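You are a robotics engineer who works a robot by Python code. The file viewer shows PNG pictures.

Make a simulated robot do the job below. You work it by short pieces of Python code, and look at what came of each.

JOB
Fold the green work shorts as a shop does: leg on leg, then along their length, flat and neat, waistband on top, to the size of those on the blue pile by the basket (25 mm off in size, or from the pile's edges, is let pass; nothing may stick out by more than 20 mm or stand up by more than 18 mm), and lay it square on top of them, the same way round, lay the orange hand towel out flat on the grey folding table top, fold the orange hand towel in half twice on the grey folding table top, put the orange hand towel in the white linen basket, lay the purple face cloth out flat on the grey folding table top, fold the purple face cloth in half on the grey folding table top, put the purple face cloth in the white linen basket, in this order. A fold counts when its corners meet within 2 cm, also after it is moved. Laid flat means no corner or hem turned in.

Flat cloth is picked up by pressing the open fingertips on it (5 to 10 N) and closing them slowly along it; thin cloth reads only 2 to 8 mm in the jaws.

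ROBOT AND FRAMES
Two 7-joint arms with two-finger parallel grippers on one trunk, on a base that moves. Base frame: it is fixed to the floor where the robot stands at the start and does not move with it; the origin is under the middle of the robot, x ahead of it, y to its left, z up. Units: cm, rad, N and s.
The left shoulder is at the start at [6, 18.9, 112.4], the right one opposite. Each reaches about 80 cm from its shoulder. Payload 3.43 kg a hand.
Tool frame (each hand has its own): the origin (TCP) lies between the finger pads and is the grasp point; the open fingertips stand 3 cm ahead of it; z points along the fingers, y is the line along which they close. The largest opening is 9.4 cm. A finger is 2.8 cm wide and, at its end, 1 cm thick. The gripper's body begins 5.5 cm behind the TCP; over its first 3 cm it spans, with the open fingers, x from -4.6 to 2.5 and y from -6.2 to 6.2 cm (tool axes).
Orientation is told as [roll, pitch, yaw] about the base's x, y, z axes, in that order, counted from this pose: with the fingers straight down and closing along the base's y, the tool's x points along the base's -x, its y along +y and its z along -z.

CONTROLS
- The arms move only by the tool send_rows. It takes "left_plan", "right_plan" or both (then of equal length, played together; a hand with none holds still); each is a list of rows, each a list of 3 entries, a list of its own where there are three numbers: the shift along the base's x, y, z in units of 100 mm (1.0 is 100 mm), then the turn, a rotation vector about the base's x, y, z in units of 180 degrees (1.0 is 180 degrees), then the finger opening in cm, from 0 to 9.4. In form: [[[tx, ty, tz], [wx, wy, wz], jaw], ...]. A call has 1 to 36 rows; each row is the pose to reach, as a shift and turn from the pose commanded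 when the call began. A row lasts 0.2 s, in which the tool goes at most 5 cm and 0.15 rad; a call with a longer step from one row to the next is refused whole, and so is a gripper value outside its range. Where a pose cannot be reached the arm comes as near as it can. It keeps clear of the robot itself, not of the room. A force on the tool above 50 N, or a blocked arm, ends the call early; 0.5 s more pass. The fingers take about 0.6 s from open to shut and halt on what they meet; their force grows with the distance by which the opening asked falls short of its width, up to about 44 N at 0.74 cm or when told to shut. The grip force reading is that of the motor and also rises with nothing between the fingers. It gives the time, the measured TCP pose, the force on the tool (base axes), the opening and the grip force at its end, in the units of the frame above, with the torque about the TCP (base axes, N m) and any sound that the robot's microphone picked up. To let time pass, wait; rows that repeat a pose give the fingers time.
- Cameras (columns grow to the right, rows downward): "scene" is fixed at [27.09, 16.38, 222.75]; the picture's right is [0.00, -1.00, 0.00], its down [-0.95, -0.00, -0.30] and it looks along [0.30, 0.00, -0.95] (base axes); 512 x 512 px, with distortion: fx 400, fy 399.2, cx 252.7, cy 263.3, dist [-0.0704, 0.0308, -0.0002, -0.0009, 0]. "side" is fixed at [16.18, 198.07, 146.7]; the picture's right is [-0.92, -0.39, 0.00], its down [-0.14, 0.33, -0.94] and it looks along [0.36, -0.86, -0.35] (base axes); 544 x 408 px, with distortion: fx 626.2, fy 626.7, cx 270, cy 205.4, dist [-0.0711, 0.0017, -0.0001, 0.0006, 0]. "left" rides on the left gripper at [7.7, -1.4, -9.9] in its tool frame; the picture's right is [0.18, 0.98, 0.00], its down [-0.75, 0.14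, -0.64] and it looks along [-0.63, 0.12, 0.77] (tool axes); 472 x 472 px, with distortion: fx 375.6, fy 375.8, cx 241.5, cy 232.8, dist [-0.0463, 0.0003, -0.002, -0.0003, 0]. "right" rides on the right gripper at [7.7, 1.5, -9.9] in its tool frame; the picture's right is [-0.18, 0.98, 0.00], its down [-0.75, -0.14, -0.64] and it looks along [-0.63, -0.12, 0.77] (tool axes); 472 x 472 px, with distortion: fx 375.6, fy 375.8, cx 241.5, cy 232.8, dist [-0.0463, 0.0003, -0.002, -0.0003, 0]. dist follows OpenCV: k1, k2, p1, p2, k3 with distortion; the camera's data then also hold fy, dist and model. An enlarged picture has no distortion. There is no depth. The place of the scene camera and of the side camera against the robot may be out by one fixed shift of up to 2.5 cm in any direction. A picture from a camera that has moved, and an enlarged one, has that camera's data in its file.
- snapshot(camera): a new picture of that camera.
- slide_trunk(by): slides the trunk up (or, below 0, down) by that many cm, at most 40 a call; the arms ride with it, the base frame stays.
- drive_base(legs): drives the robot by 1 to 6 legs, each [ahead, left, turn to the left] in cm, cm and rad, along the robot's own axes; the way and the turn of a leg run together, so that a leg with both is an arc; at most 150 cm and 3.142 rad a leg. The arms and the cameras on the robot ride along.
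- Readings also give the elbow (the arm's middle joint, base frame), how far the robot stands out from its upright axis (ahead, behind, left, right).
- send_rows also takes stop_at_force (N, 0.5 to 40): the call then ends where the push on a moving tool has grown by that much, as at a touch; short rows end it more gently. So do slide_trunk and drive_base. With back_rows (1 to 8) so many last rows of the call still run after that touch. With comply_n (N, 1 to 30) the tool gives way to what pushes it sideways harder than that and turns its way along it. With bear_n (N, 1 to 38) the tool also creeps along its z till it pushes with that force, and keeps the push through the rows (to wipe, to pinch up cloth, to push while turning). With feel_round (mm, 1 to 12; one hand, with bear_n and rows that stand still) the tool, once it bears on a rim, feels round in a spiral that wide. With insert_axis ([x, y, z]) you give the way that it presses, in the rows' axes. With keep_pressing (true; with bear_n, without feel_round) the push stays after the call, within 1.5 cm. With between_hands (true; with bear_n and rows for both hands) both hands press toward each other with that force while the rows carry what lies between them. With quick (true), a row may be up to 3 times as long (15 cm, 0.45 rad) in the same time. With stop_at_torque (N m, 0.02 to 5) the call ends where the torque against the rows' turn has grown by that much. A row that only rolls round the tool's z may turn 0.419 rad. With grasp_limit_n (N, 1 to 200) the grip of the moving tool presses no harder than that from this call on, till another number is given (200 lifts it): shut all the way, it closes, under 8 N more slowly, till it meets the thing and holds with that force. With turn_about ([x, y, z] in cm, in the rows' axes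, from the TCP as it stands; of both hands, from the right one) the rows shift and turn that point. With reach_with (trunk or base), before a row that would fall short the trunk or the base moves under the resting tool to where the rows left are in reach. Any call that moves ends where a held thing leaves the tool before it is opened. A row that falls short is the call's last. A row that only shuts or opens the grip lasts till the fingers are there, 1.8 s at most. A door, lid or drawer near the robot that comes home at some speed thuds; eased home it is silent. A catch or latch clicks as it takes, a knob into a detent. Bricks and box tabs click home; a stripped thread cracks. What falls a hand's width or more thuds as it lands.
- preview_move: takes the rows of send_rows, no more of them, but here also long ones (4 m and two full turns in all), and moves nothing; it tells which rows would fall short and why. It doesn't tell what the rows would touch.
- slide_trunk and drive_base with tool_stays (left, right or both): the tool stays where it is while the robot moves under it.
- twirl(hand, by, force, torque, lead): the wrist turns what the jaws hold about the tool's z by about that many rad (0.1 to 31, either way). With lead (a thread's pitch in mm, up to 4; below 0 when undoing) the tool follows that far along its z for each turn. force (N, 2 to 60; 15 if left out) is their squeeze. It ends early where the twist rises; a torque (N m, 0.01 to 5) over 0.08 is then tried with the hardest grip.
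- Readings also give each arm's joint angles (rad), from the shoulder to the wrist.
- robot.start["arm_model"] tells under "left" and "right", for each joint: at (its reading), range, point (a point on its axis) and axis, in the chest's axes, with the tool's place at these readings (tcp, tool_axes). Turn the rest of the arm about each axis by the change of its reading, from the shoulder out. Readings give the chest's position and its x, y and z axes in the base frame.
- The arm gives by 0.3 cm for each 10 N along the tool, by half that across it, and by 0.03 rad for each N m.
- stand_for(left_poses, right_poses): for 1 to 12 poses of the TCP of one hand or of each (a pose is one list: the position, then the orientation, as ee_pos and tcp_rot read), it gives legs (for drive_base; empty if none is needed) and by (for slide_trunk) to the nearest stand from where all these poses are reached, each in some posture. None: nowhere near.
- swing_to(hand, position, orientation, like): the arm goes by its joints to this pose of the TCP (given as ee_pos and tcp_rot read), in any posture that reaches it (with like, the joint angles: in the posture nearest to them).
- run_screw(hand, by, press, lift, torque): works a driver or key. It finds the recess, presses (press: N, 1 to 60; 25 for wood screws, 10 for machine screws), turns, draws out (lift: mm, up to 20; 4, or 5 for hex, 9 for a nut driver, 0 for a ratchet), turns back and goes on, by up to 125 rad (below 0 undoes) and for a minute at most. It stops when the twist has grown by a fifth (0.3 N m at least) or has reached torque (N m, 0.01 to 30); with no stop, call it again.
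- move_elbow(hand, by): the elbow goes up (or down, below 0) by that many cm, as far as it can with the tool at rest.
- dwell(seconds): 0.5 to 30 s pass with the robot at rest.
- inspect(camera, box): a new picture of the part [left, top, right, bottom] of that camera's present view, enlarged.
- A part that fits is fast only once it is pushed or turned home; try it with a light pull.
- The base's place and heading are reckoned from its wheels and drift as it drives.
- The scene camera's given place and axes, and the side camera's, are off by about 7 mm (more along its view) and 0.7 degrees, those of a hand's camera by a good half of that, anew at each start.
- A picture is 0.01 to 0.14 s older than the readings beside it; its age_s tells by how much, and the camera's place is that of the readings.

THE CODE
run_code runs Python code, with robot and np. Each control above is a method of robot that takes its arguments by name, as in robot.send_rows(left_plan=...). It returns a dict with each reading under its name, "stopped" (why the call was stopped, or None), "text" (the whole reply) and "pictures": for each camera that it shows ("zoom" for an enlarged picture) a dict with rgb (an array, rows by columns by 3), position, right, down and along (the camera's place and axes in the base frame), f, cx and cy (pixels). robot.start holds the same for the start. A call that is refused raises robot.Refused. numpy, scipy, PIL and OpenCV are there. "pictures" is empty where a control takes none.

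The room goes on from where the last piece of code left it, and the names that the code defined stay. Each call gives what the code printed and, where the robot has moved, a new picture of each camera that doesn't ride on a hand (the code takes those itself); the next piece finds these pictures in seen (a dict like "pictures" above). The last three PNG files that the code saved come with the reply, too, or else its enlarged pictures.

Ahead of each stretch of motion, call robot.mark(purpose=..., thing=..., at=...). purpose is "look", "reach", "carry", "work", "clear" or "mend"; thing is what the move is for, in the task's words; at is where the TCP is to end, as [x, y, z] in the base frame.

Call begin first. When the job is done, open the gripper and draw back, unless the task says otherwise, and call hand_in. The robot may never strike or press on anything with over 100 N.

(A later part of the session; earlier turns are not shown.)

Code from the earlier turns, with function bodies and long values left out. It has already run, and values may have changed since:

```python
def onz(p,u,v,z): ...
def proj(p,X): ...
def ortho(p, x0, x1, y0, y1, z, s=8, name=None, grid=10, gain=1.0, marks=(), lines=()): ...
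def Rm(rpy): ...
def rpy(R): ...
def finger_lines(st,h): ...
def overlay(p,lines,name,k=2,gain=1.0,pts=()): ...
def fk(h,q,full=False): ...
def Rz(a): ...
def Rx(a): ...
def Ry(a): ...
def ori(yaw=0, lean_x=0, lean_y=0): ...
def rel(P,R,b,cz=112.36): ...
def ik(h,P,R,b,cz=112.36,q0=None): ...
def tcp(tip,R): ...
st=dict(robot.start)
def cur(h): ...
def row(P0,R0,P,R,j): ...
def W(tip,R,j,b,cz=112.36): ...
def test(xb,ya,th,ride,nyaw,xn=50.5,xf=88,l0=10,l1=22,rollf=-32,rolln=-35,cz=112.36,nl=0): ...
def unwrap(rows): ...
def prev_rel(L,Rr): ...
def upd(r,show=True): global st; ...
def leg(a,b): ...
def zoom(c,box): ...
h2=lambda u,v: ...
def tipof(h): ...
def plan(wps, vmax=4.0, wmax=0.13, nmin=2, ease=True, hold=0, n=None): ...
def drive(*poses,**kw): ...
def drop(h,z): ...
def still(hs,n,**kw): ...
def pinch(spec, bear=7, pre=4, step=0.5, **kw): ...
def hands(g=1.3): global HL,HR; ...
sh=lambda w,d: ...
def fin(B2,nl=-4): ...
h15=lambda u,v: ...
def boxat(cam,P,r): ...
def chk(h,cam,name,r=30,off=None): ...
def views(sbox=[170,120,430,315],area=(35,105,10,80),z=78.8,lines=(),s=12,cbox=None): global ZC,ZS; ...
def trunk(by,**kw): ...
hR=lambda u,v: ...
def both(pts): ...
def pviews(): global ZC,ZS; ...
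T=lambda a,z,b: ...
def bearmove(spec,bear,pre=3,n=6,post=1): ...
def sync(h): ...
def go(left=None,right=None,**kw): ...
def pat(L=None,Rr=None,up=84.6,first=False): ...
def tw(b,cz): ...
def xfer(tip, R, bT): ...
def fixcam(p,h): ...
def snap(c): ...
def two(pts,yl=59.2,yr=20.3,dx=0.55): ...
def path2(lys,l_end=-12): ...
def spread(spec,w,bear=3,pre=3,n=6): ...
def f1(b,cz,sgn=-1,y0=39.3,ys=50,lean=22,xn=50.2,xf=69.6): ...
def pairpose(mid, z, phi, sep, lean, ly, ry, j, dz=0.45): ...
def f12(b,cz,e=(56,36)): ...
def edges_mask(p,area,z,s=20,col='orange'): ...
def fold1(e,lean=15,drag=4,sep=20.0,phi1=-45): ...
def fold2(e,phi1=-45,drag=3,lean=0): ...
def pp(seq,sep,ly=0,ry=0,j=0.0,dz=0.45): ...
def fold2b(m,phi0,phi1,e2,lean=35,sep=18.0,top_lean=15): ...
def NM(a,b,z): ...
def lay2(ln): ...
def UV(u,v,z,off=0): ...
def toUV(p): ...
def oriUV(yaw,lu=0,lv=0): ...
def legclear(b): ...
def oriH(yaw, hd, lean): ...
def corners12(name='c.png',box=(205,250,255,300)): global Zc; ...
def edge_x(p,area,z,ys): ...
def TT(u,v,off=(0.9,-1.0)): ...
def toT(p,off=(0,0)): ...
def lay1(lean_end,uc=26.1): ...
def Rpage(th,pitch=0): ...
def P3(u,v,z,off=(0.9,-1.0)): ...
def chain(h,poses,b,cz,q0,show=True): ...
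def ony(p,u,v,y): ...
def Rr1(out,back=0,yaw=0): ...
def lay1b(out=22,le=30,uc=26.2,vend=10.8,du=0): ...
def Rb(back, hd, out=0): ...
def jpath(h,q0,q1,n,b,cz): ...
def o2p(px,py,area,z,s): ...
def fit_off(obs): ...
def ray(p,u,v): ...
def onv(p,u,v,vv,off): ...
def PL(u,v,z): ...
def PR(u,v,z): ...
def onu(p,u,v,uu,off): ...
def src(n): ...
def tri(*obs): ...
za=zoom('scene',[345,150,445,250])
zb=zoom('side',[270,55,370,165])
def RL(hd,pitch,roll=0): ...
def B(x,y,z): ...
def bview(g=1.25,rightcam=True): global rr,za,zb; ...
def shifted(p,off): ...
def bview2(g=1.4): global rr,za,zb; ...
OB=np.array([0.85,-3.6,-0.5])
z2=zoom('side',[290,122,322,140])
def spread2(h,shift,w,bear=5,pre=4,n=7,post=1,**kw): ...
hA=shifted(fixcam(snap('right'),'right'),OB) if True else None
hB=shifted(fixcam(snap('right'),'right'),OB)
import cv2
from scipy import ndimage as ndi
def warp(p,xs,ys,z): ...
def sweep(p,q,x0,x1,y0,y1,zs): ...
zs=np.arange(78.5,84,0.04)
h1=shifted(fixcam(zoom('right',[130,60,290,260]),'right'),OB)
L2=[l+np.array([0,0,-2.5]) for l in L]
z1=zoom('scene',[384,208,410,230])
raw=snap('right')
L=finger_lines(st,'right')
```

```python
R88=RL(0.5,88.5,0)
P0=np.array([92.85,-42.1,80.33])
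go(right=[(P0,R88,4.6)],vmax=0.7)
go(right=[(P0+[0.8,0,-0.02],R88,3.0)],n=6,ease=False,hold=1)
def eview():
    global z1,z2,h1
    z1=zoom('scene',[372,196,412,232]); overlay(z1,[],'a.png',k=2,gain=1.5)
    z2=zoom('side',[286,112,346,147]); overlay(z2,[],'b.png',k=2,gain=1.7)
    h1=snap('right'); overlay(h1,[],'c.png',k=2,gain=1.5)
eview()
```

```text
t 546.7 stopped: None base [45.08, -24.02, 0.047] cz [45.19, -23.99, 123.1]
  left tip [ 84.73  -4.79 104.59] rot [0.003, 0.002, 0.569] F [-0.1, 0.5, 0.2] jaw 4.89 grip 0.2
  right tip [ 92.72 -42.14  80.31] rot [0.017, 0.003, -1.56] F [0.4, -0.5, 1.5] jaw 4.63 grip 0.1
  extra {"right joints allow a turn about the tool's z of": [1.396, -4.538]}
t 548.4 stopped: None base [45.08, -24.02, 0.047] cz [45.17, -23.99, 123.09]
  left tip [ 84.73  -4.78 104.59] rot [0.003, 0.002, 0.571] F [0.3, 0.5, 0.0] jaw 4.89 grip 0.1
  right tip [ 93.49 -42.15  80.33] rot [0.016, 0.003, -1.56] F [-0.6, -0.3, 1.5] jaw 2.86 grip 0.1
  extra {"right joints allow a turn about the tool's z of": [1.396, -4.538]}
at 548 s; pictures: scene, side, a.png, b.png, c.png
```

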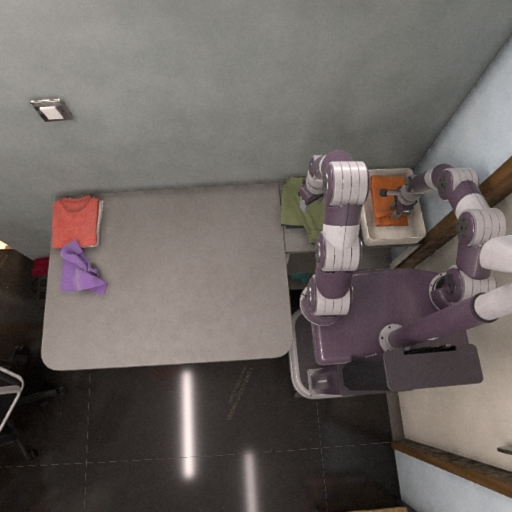

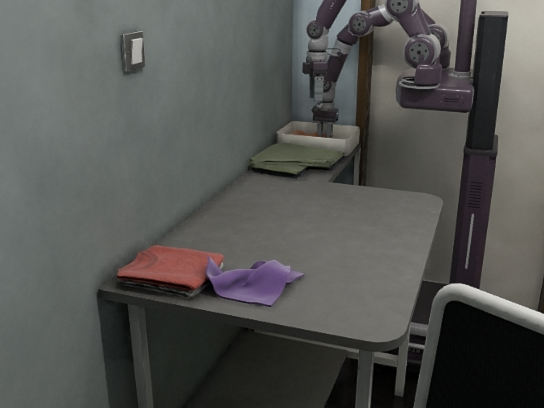

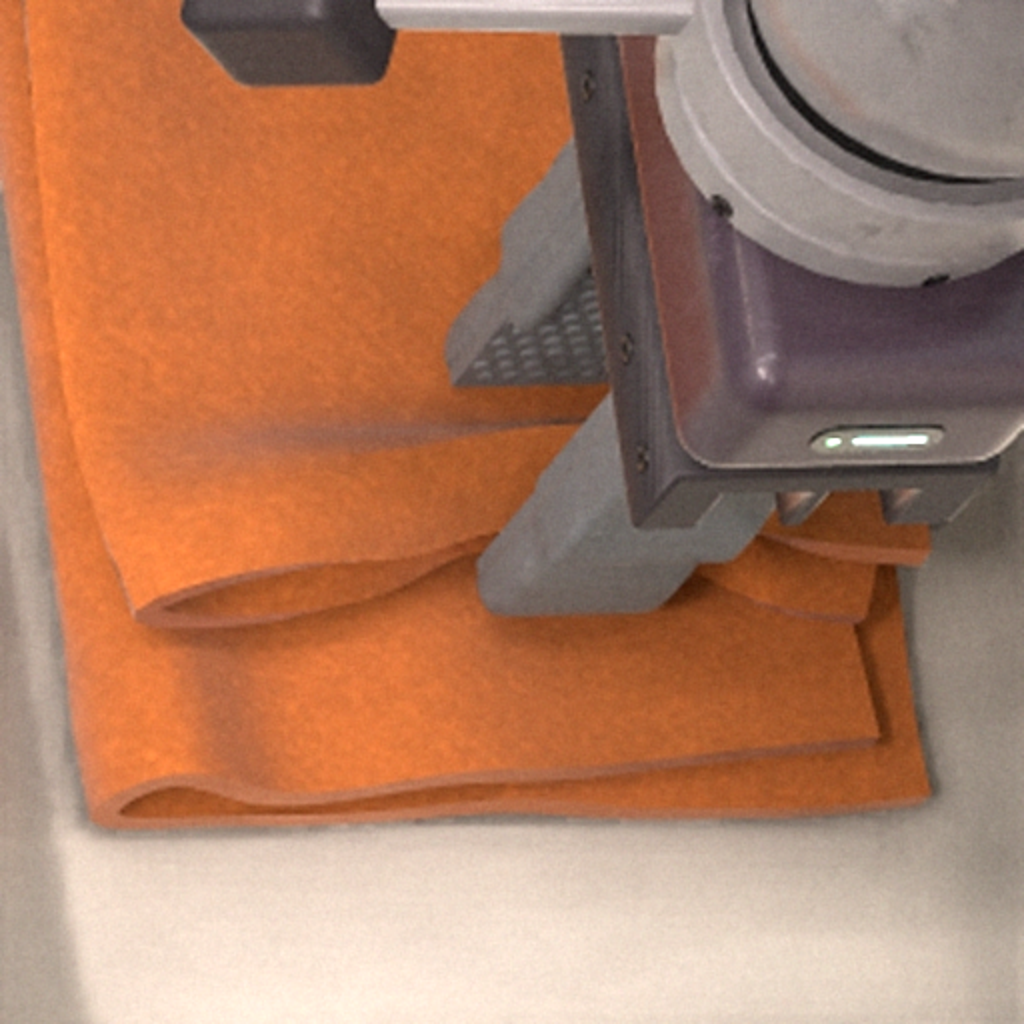

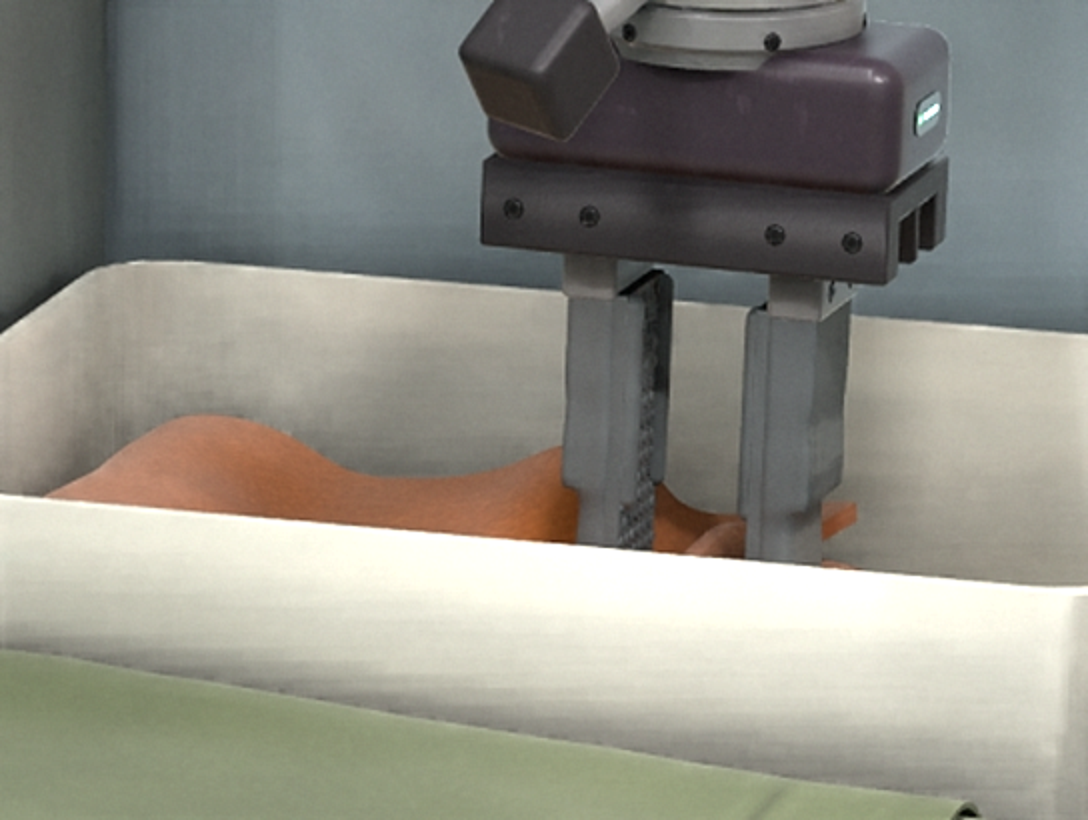

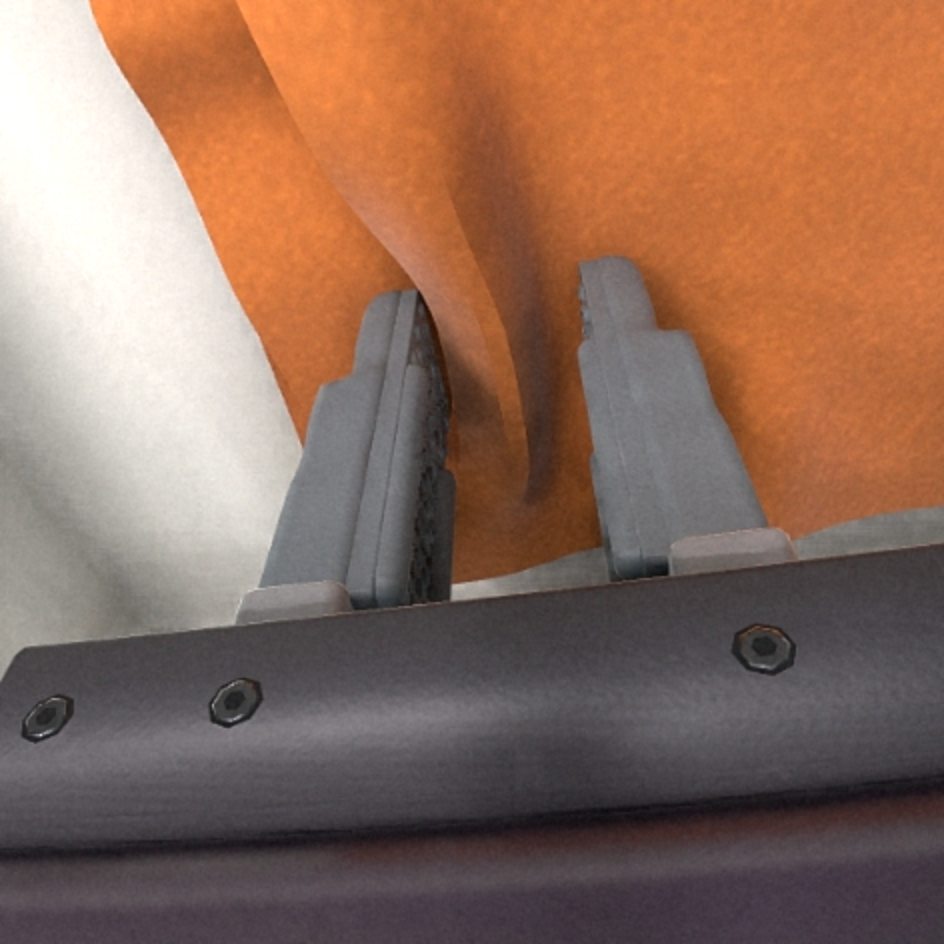

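```python
go(right=[(P0+[1.8,0,0.02],R88,1.0),(P0+[1.85,0,0.05],R88,0.0)],n=8,ease=False,hold=3)
go(right=[(P0+[2.4,0,3.6],R88,0.0)],vmax=0.8,hold=1)
eview()
```

```text
t 551.0 stopped: None base [45.08, -24.02, 0.047] cz [45.18, -23.99, 123.09]
  left tip [ 84.73  -4.78 104.59] rot [0.004, 0.002, 0.569] F [0.1, 0.5, 0.2] jaw 4.89 grip 0.1
  right tip [ 94.59 -42.15  80.41] rot [0.023, 0.004, -1.562] F [-0.3, -0.2, 1.9] jaw 0.78 grip 38.2
  extra {'left_mean force': [0.12, 0.39, 0.14], 'right_mean force': [-0.34, -0.25, 1.87], "right joints allow a turn about the tool's z of": [1.396, -4.538]}
t 552.7 stopped: None base [45.08, -24.02, 0.047] cz [45.2, -23.99, 123.09]
  left tip [ 84.75  -4.78 104.58] rot [0.004, 0.002, 0.569] F [0.2, 0.3, -0.2] jaw 4.89 grip 0.0
  right tip [ 95.08 -42.19  83.86] rot [0.021, 0.003, -1.562] F [-0.1, -0.3, -0.2] jaw 0.75 grip 37.1
  extra {"right joints allow a turn about the tool's z of": [1.396, -4.538]}
at 553 s; pictures: scene, side, a.png, b.png, c.png
```

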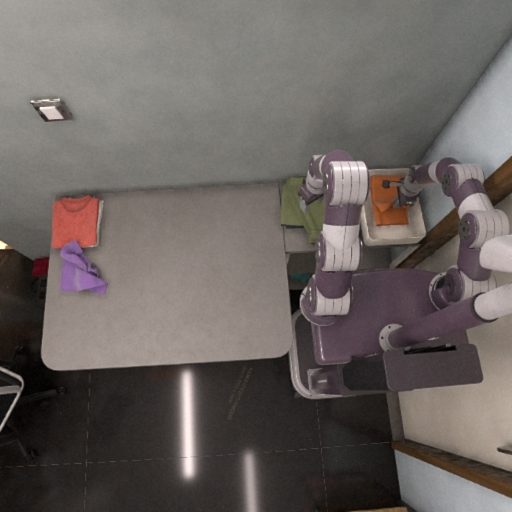

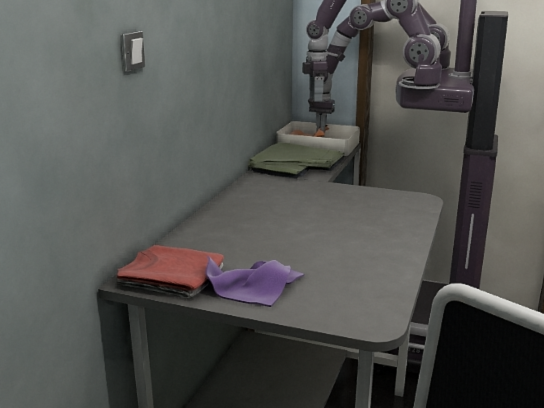

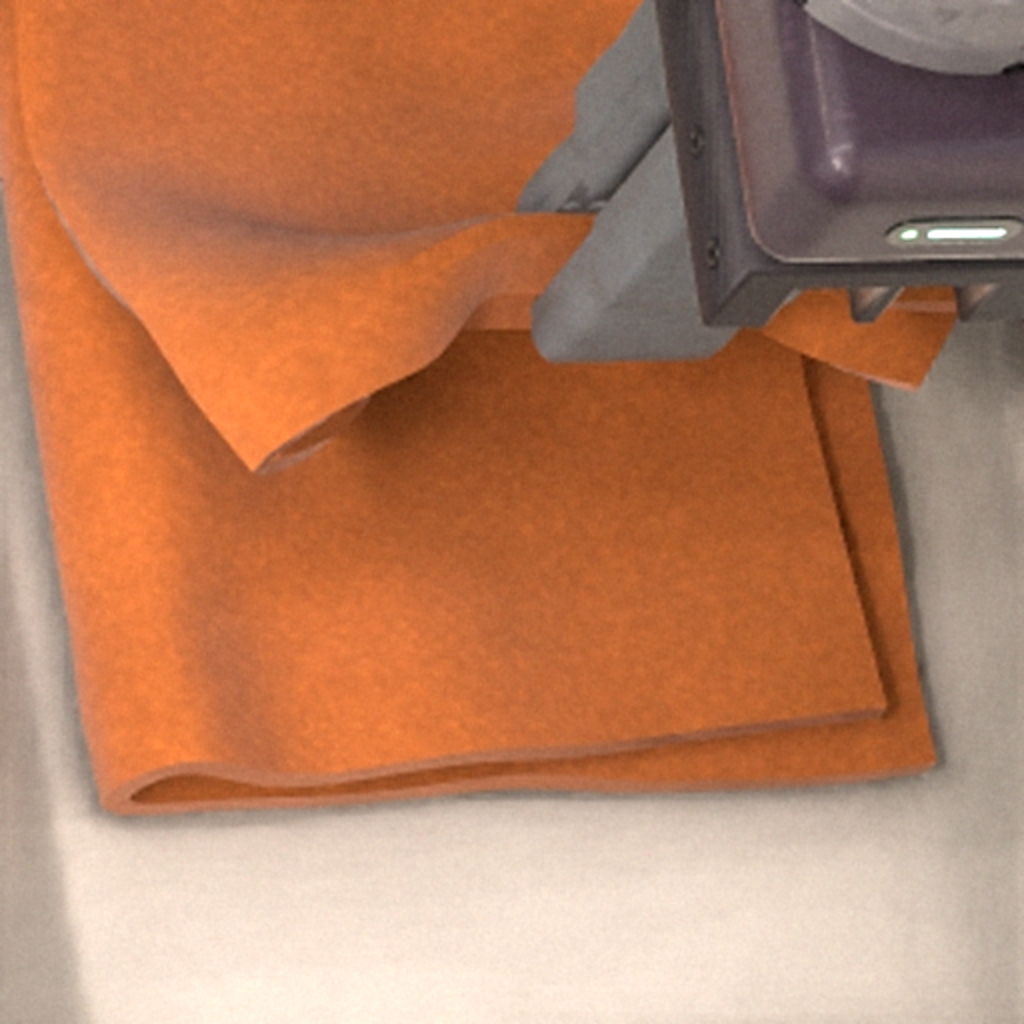

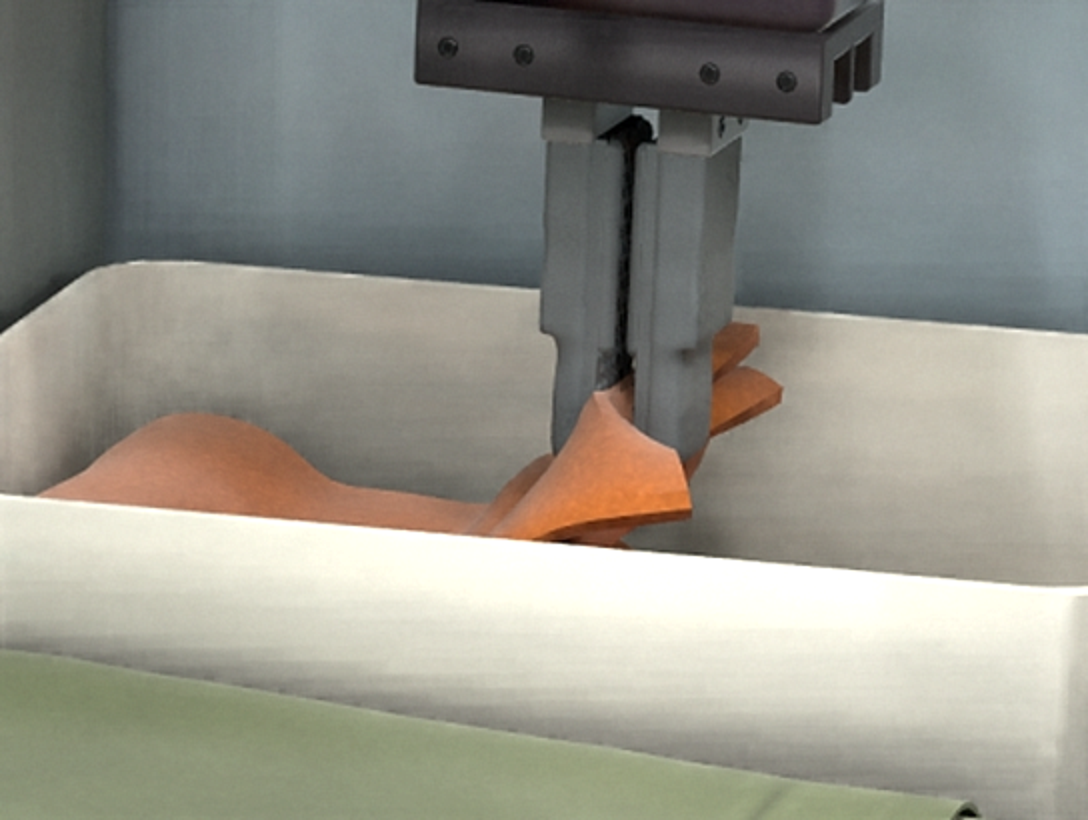

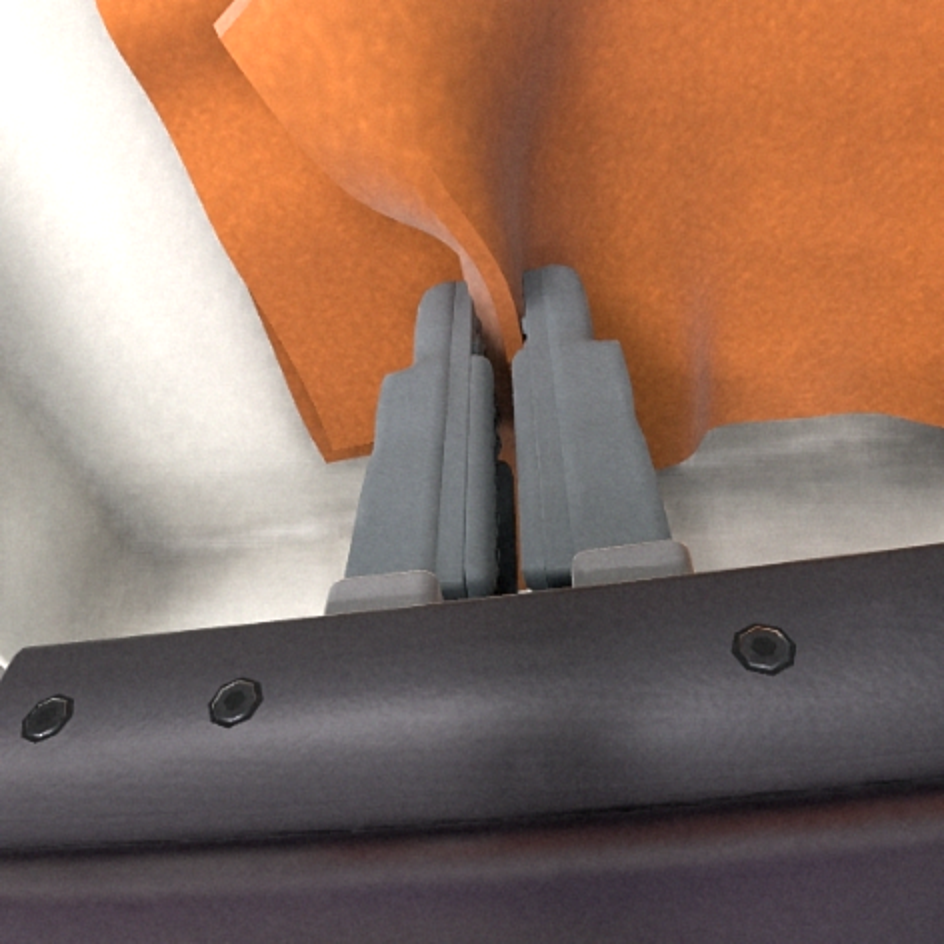

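```python
def pview():
    global za,zb
    za=zoom('scene',[362,165,422,238]); zb=zoom('side',[286,104,346,147])
    overlay(za,[],'a.png',k=2,gain=1.4); overlay(zb,[],'b.png',k=2,gain=1.7)
go(right=[(np.array([96.2,-42.1,89.5]),R88,0.0),(np.array([94.8,-42.1,89.6]),R88,0.0)],vmax=0.9,hold=1)
pview()
```

```text
t 555.2 stopped: None base [45.08, -24.02, 0.047] cz [45.2, -23.99, 123.09]
  left tip [ 84.76  -4.78 104.58] rot [0.004, 0.002, 0.569] F [0.1, 0.3, -0.1] jaw 4.89 grip 0.0
  right tip [ 94.68 -42.14  89.55] rot [0.021, 0.003, -1.562] F [0.4, 0.0, -0.4] jaw 0.75 grip 37.2
  extra {"right joints allow a turn about the tool's z of": [1.396, -4.538]}
at 555 s; pictures: scene, side, a.png, b.png
```

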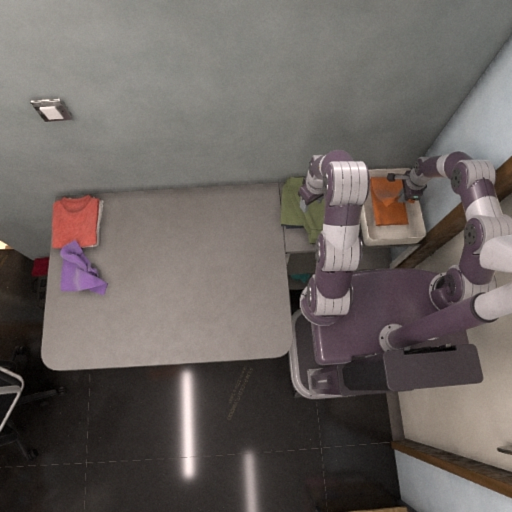

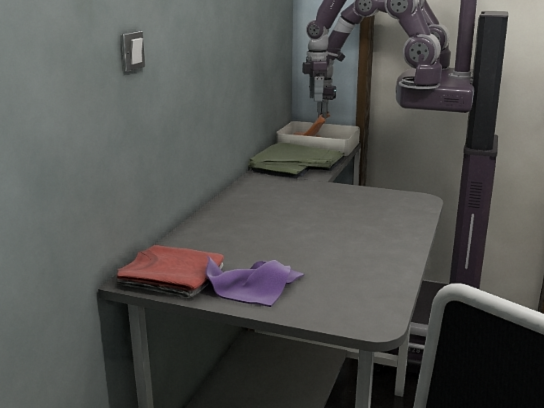

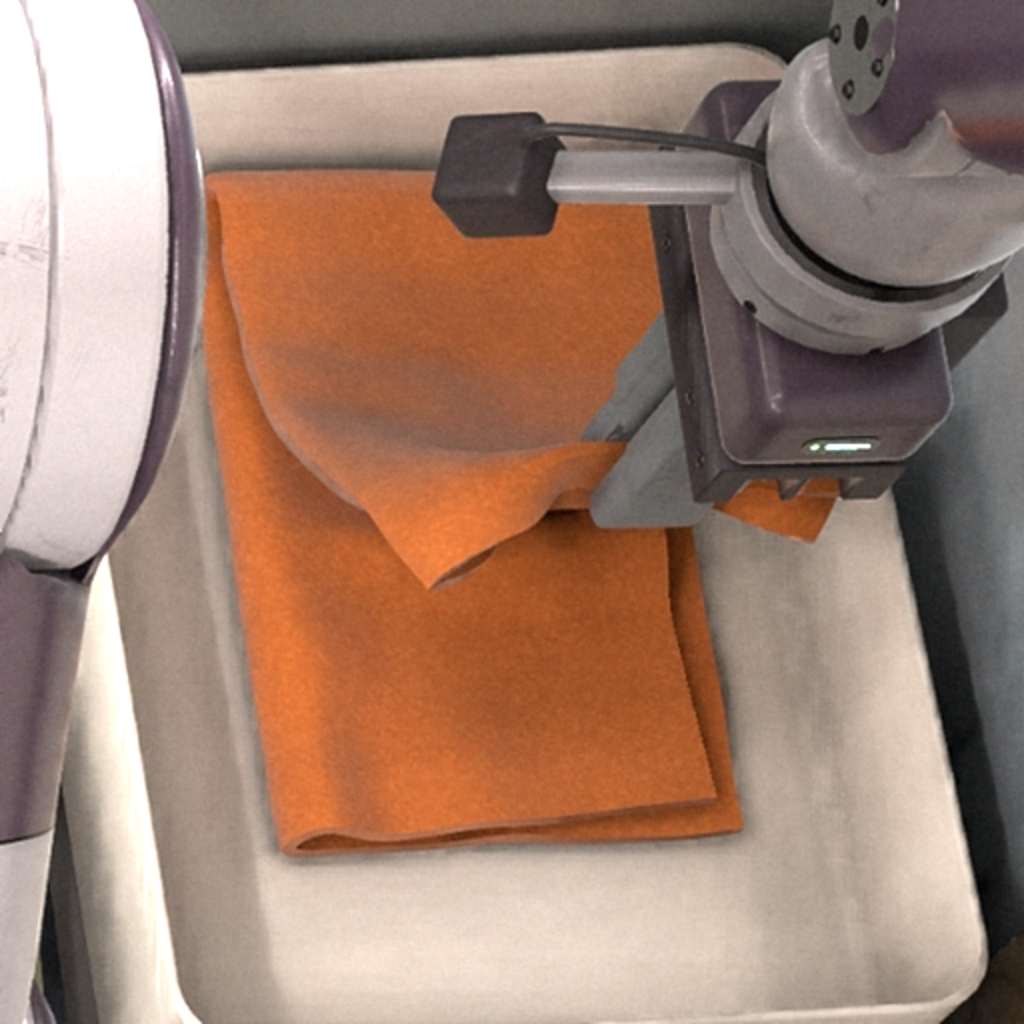

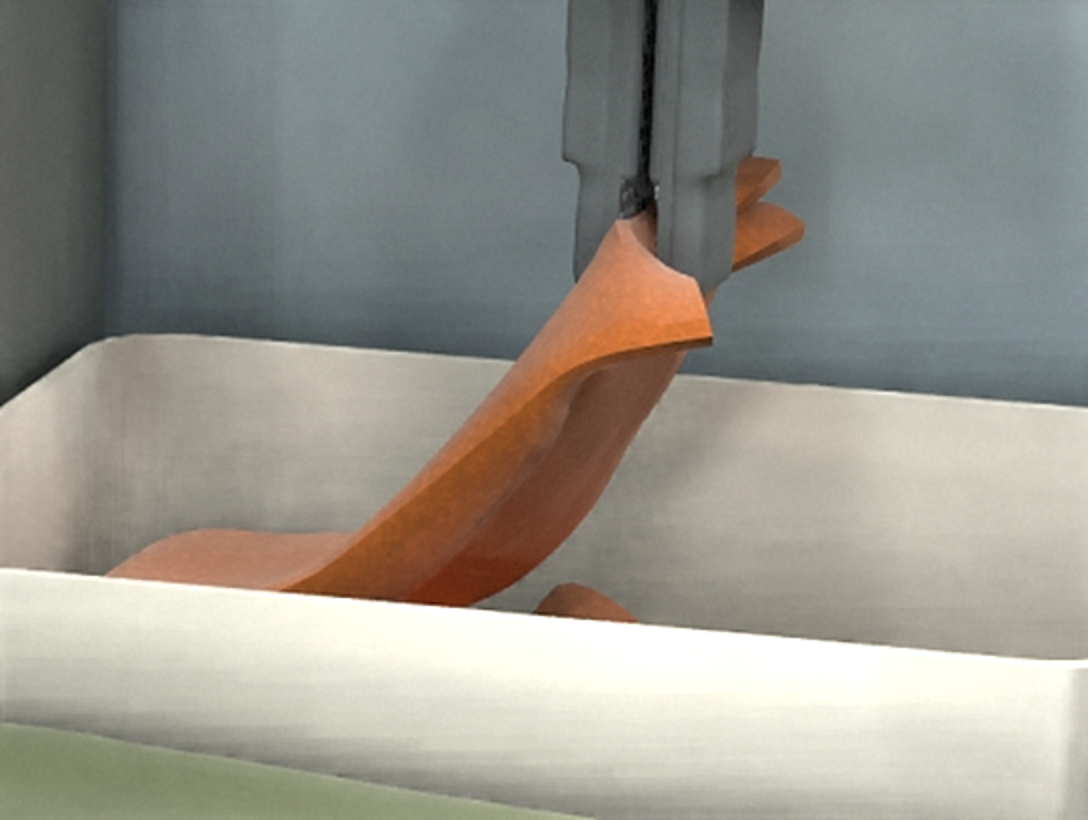

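```python
go(right=[(np.array([93.4,-42.1,86.3]),R88,0.0),(np.array([92.7,-42.1,82.6]),R88,0.0)],vmax=0.8,hold=1)
pview()
```

```text
t 557.7 stopped: None base [45.08, -24.02, 0.047] cz [45.2, -23.99, 123.09]
  left tip [ 84.75  -4.78 104.58] rot [0.004, 0.002, 0.569] F [0.0, 0.3, 0.1] jaw 4.89 grip 0.0
  right tip [ 92.6  -42.14  82.57] rot [0.021, 0.003, -1.562] F [-0.2, -0.3, -0.1] jaw 0.75 grip 37.7
  extra {"right joints allow a turn about the tool's z of": [1.396, -4.538]}
at 558 s; pictures: scene, side, a.png, b.png
```

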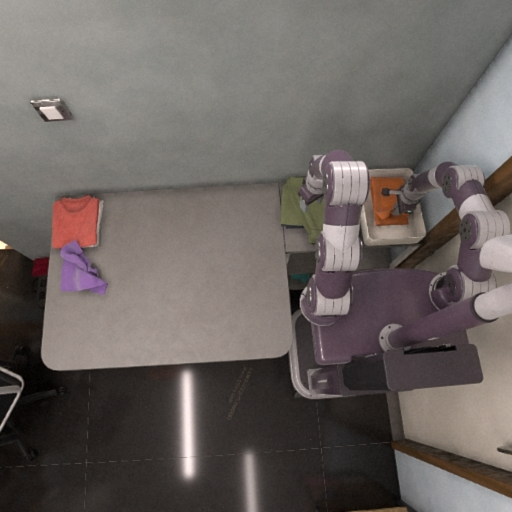

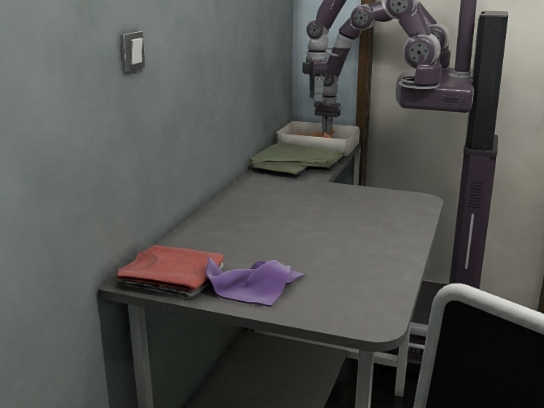

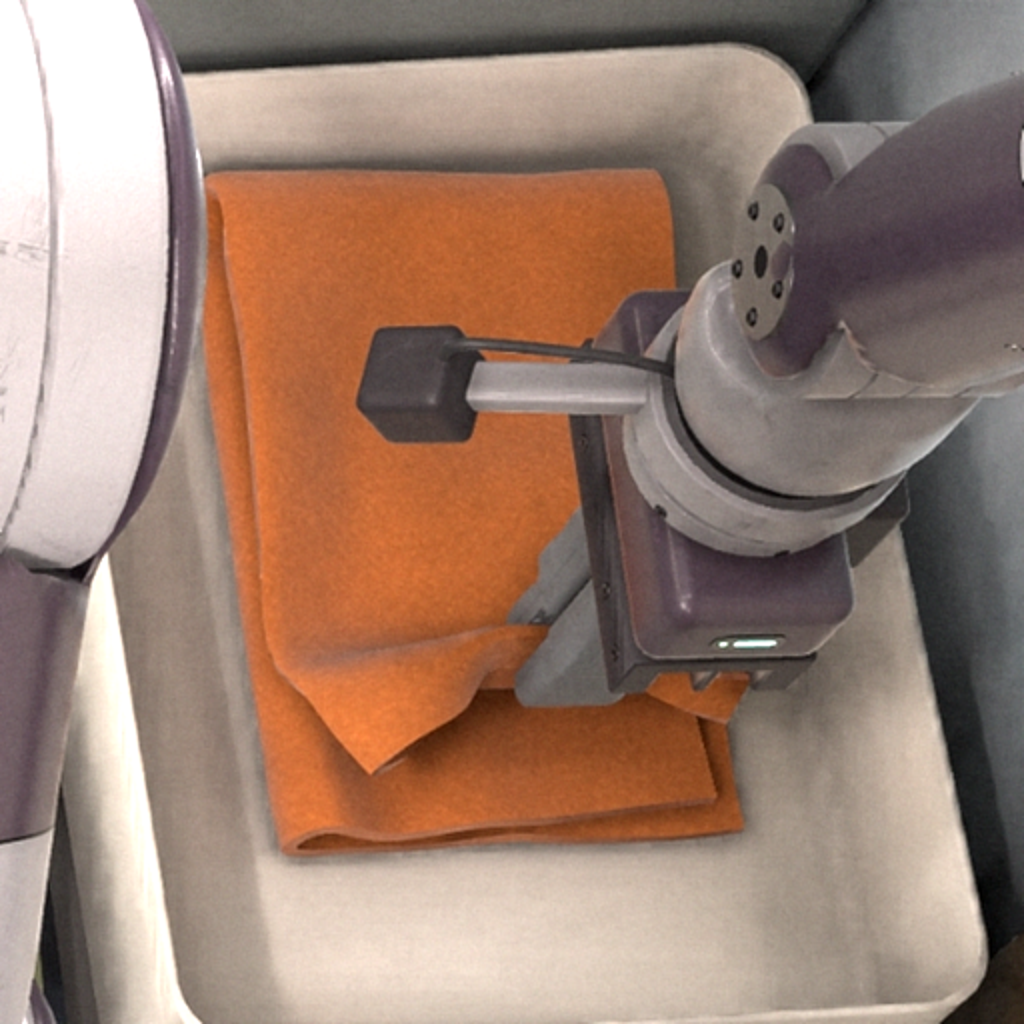

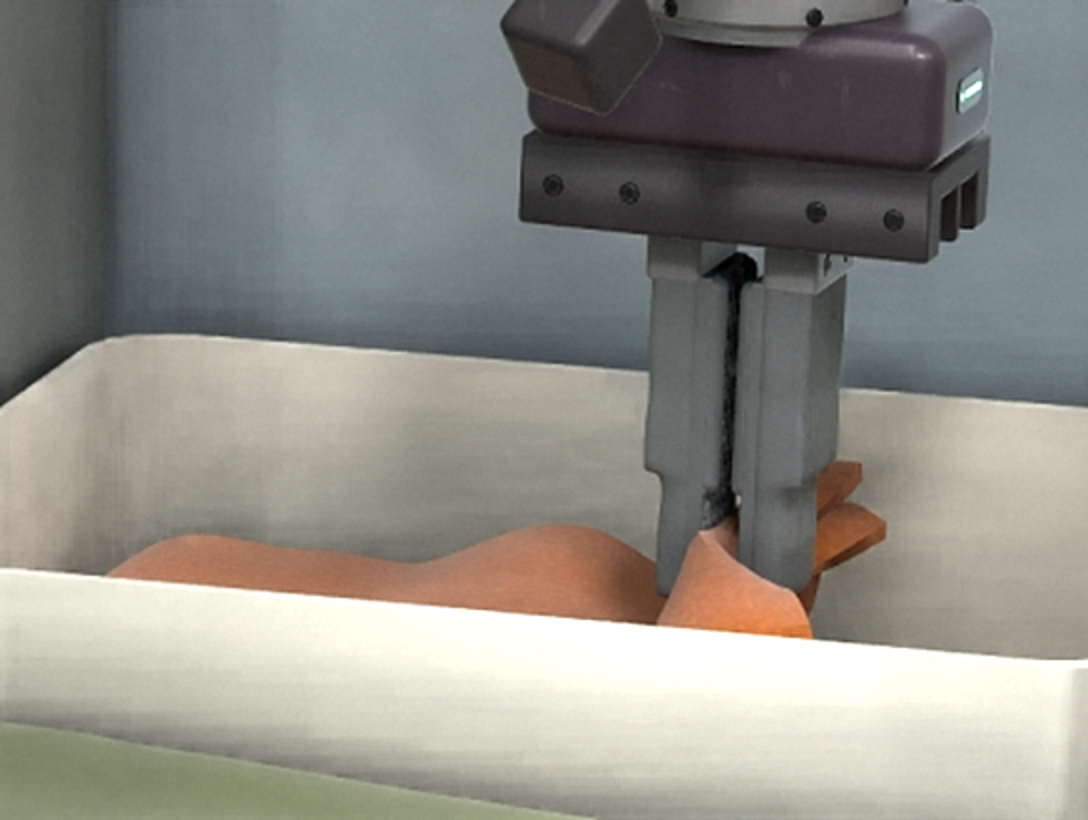

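```python
robot.mark(purpose='clear',thing='orange hand towel',at=[89,-42,95])
p=np.array([92.7,-42.1,82.6])
go(right=[(p+[-0.9,0,0.7],R88,3.0),(p+[-2.0,0,1.3],R88,6.2)],n=5,ease=False,hold=1)
go(right=[(np.array([89.0,-41.5,92]),R88,6.0)],vmax=2.5,hold=1)
pview()
h1=zoom('right',[100,40,330,270]); overlay(h1,[],'c.png',k=2,gain=1.6)
```

```text
t 559.1 stopped: None base [45.08, -24.02, 0.047] cz [45.17, -23.99, 123.09]
  left tip [ 84.73  -4.78 104.59] rot [0.004, 0.002, 0.569] F [0.2, 0.4, 0.1] jaw 4.89 grip 0.0
  right tip [ 90.59 -42.1   83.87] rot [0.023, 0.005, -1.56] F [0.0, -0.1, -0.2] jaw 6.16 grip 0.0
  extra {"right joints allow a turn about the tool's z of": [1.396, -4.538]}
t 560.2 stopped: None base [45.08, -24.02, 0.047] cz [45.17, -24.01, 123.08]
  left tip [ 84.74  -4.77 104.58] rot [0.003, 0.001, 0.57] F [0.2, 0.3, -0.1] jaw 4.89 grip 0.0
  right tip [ 88.81 -41.58  92.02] rot [0.021, 0.003, -1.562] F [0.3, 0.2, -0.2] jaw 6.16 grip 0.0
  extra {"right joints allow a turn about the tool's z of": [1.396, -4.538]}
at 560 s; pictures: scene, side, a.png, b.png, c.png
```

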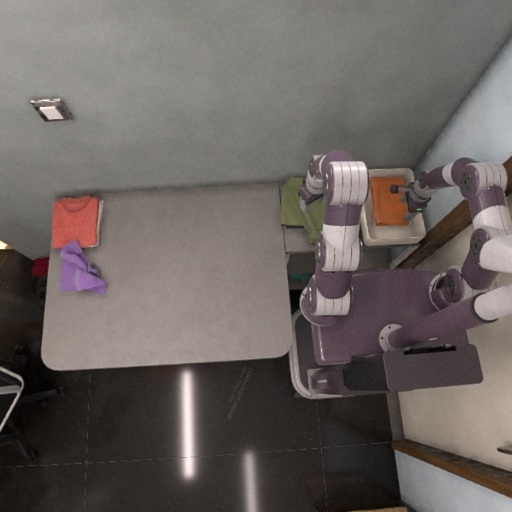

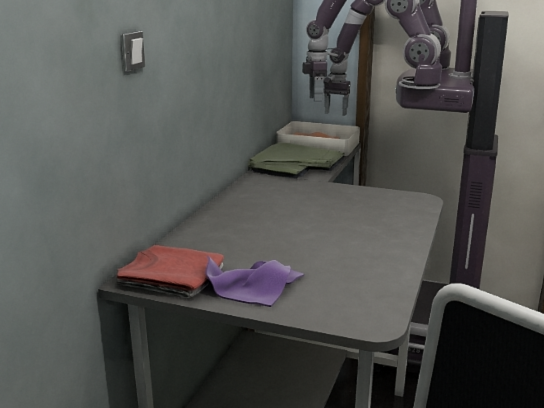

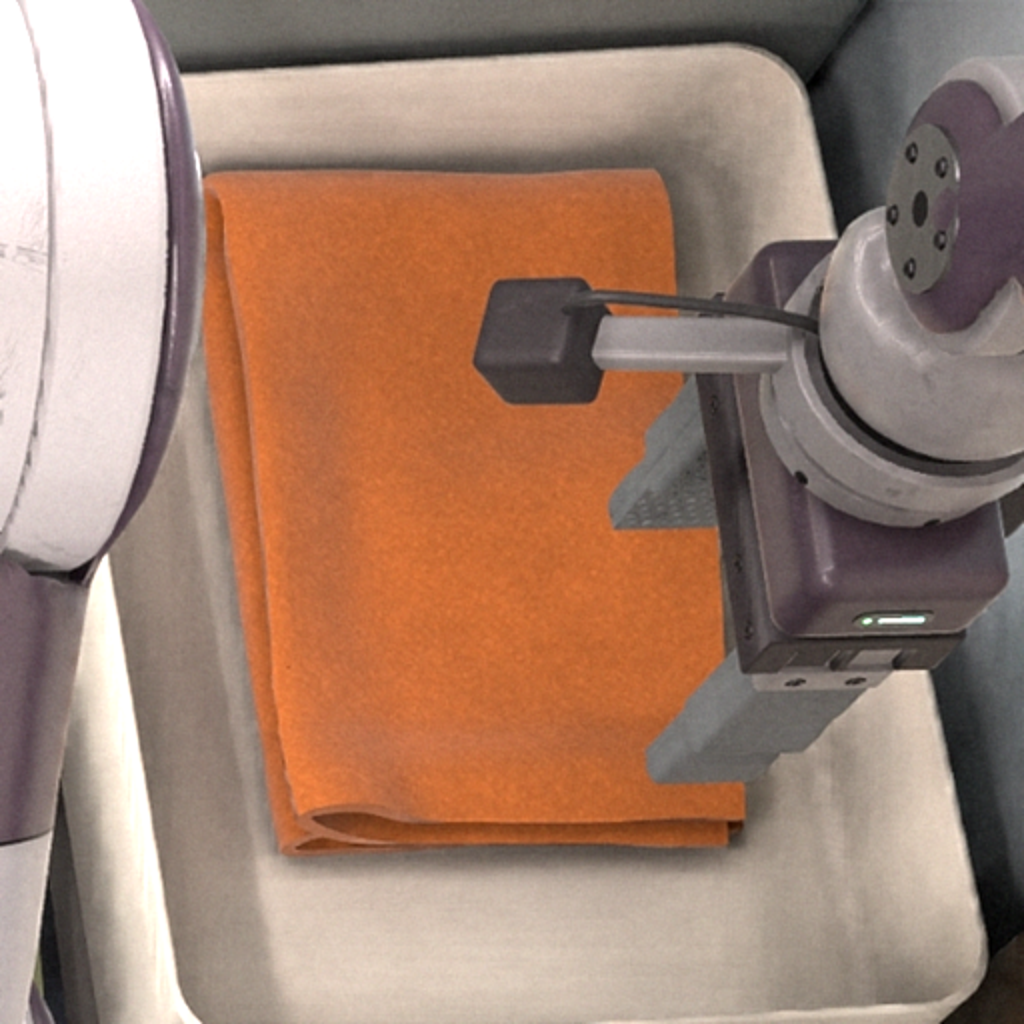

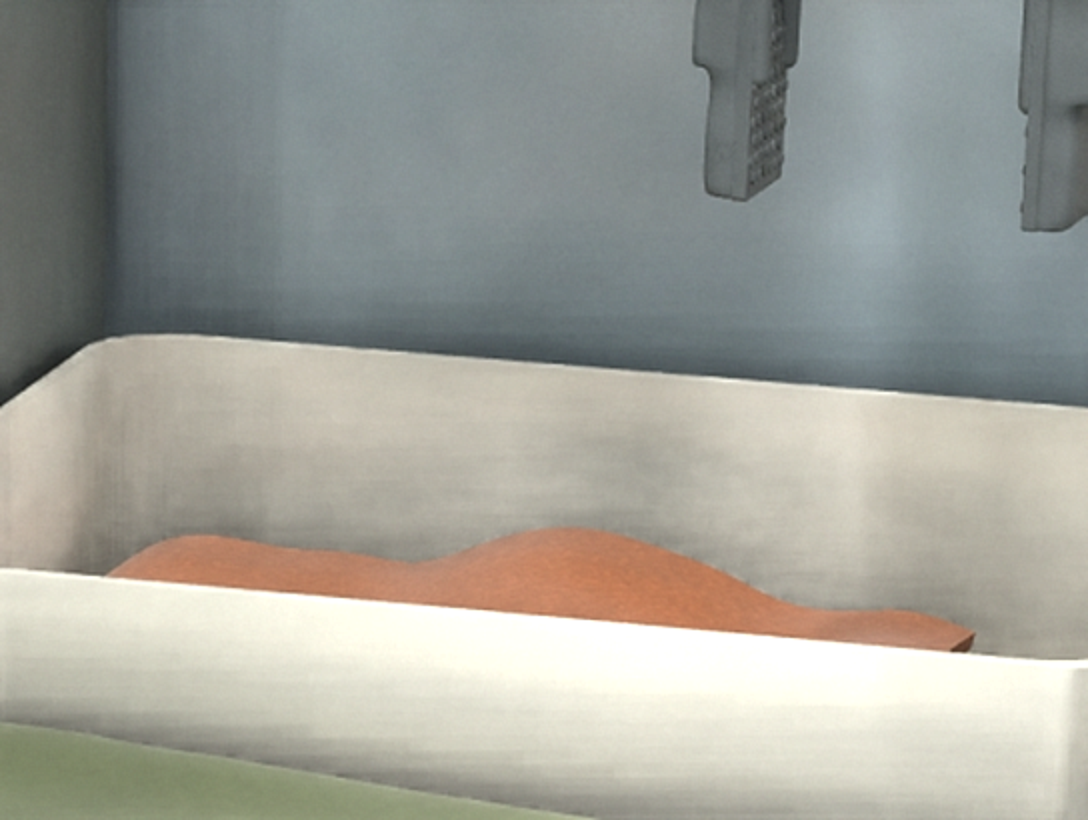

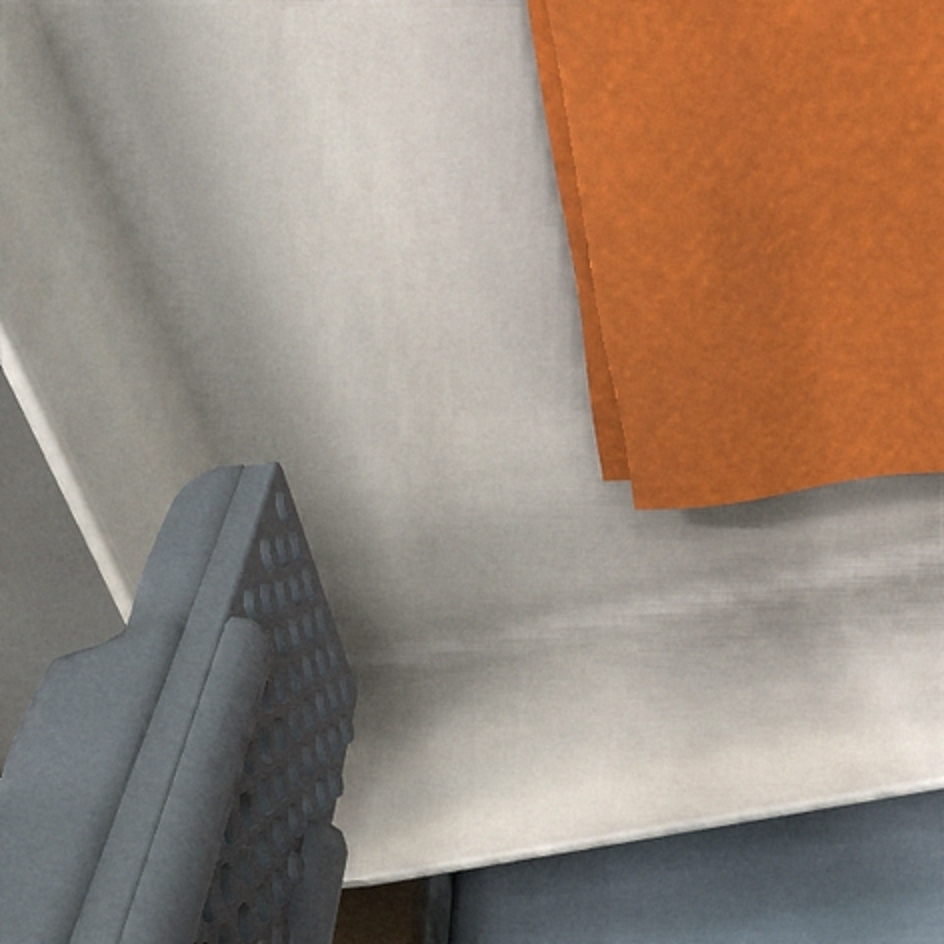

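```python
z1=zoom('scene',[396,218,412,234]); overlay(z1,[],'a.png',k=2,gain=1.6)
h1c=shifted(fixcam(h1,'right'),OB)
print('L3',tri((za,727/2,845/2),(h1c,603/2,480/2)),'L4',tri((za,745/2,820/2),(h1c,635/2,510/2)), tri((za,745/2,820/2),(zb,974/2,633/2)))
for n,(u,v,z) in dict(L1=(744,829,80.0),L2=(717,797,80.6),L3=(727,843,81.15),L4=(745,818,81.7)).items(): print(n,onz(za,u/2,v/2,z))
print('bound low',onz(za,283/2,850/2,80.3),'bound up',onz(za,298/2,817/2,82.2))
```

```text
L3 (array([ 87.22, -42.94,  82.05]), [0.14, 0.14]) L4 (array([ 87.7 , -43.28,  82.66]), [0.13, 0.13]) (array([ 87.83, -43.89,  81.58]), [0.37, 0.37])
L1 [ 88.64 -44.49  80.  ]
L2 [ 89.35 -43.59  80.6 ]
L3 [ 87.71 -43.47  81.15]
L4 [ 88.23 -43.83  81.7 ]
bound low [ 87.82 -31.36  80.3 ] bound up [ 88.01 -31.22  82.2 ]
at 560 s; pictures: a.png
```

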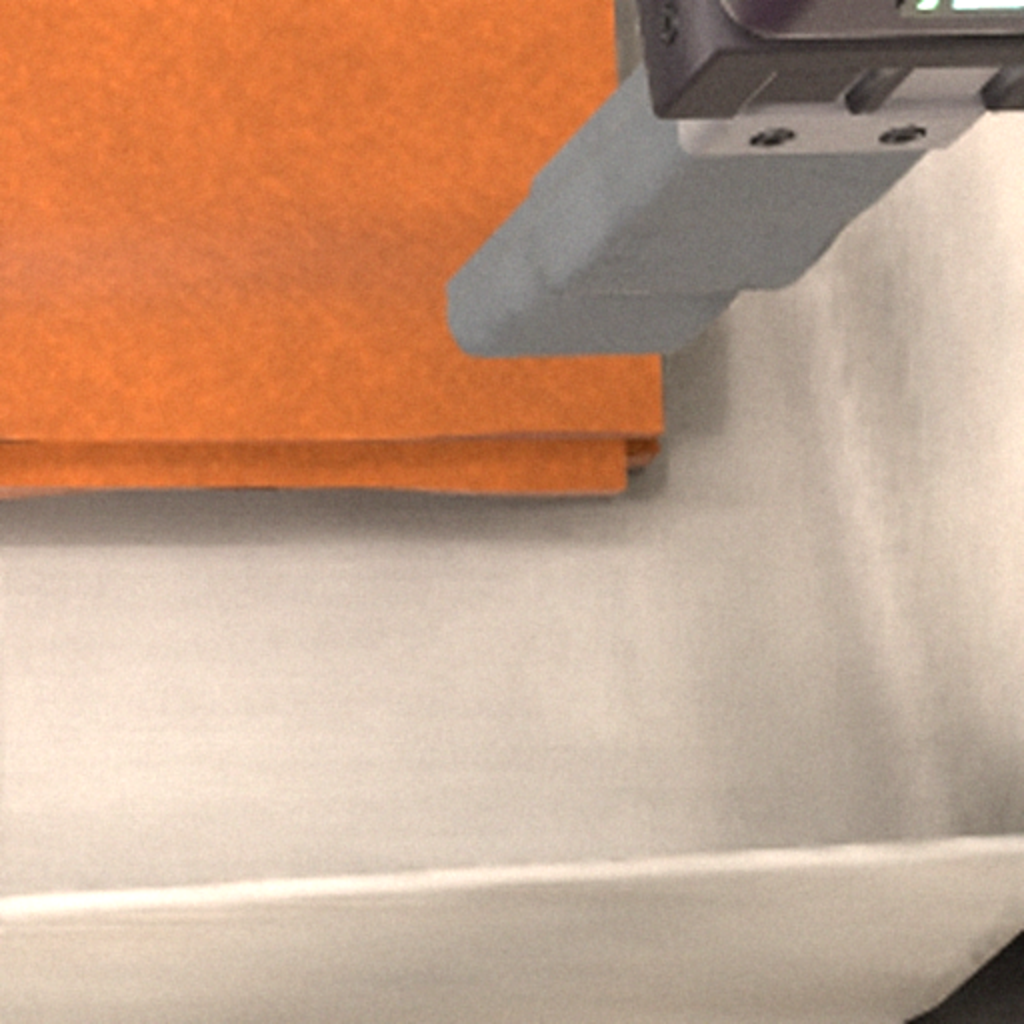

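```python
za=zoom('scene',[45,230,115,300]); zb=zoom('side',[195,240,315,320])
overlay(za,[],'a.png',k=2,gain=1.4); overlay(zb,[],'b.png',k=2,gain=1.6)
ortho(za,55,88,65,96,78.8,s=30,name='c.png',grid=5,gain=1.4)
```

```text
at 560 s; pictures: a.png, b.png, c.png
```

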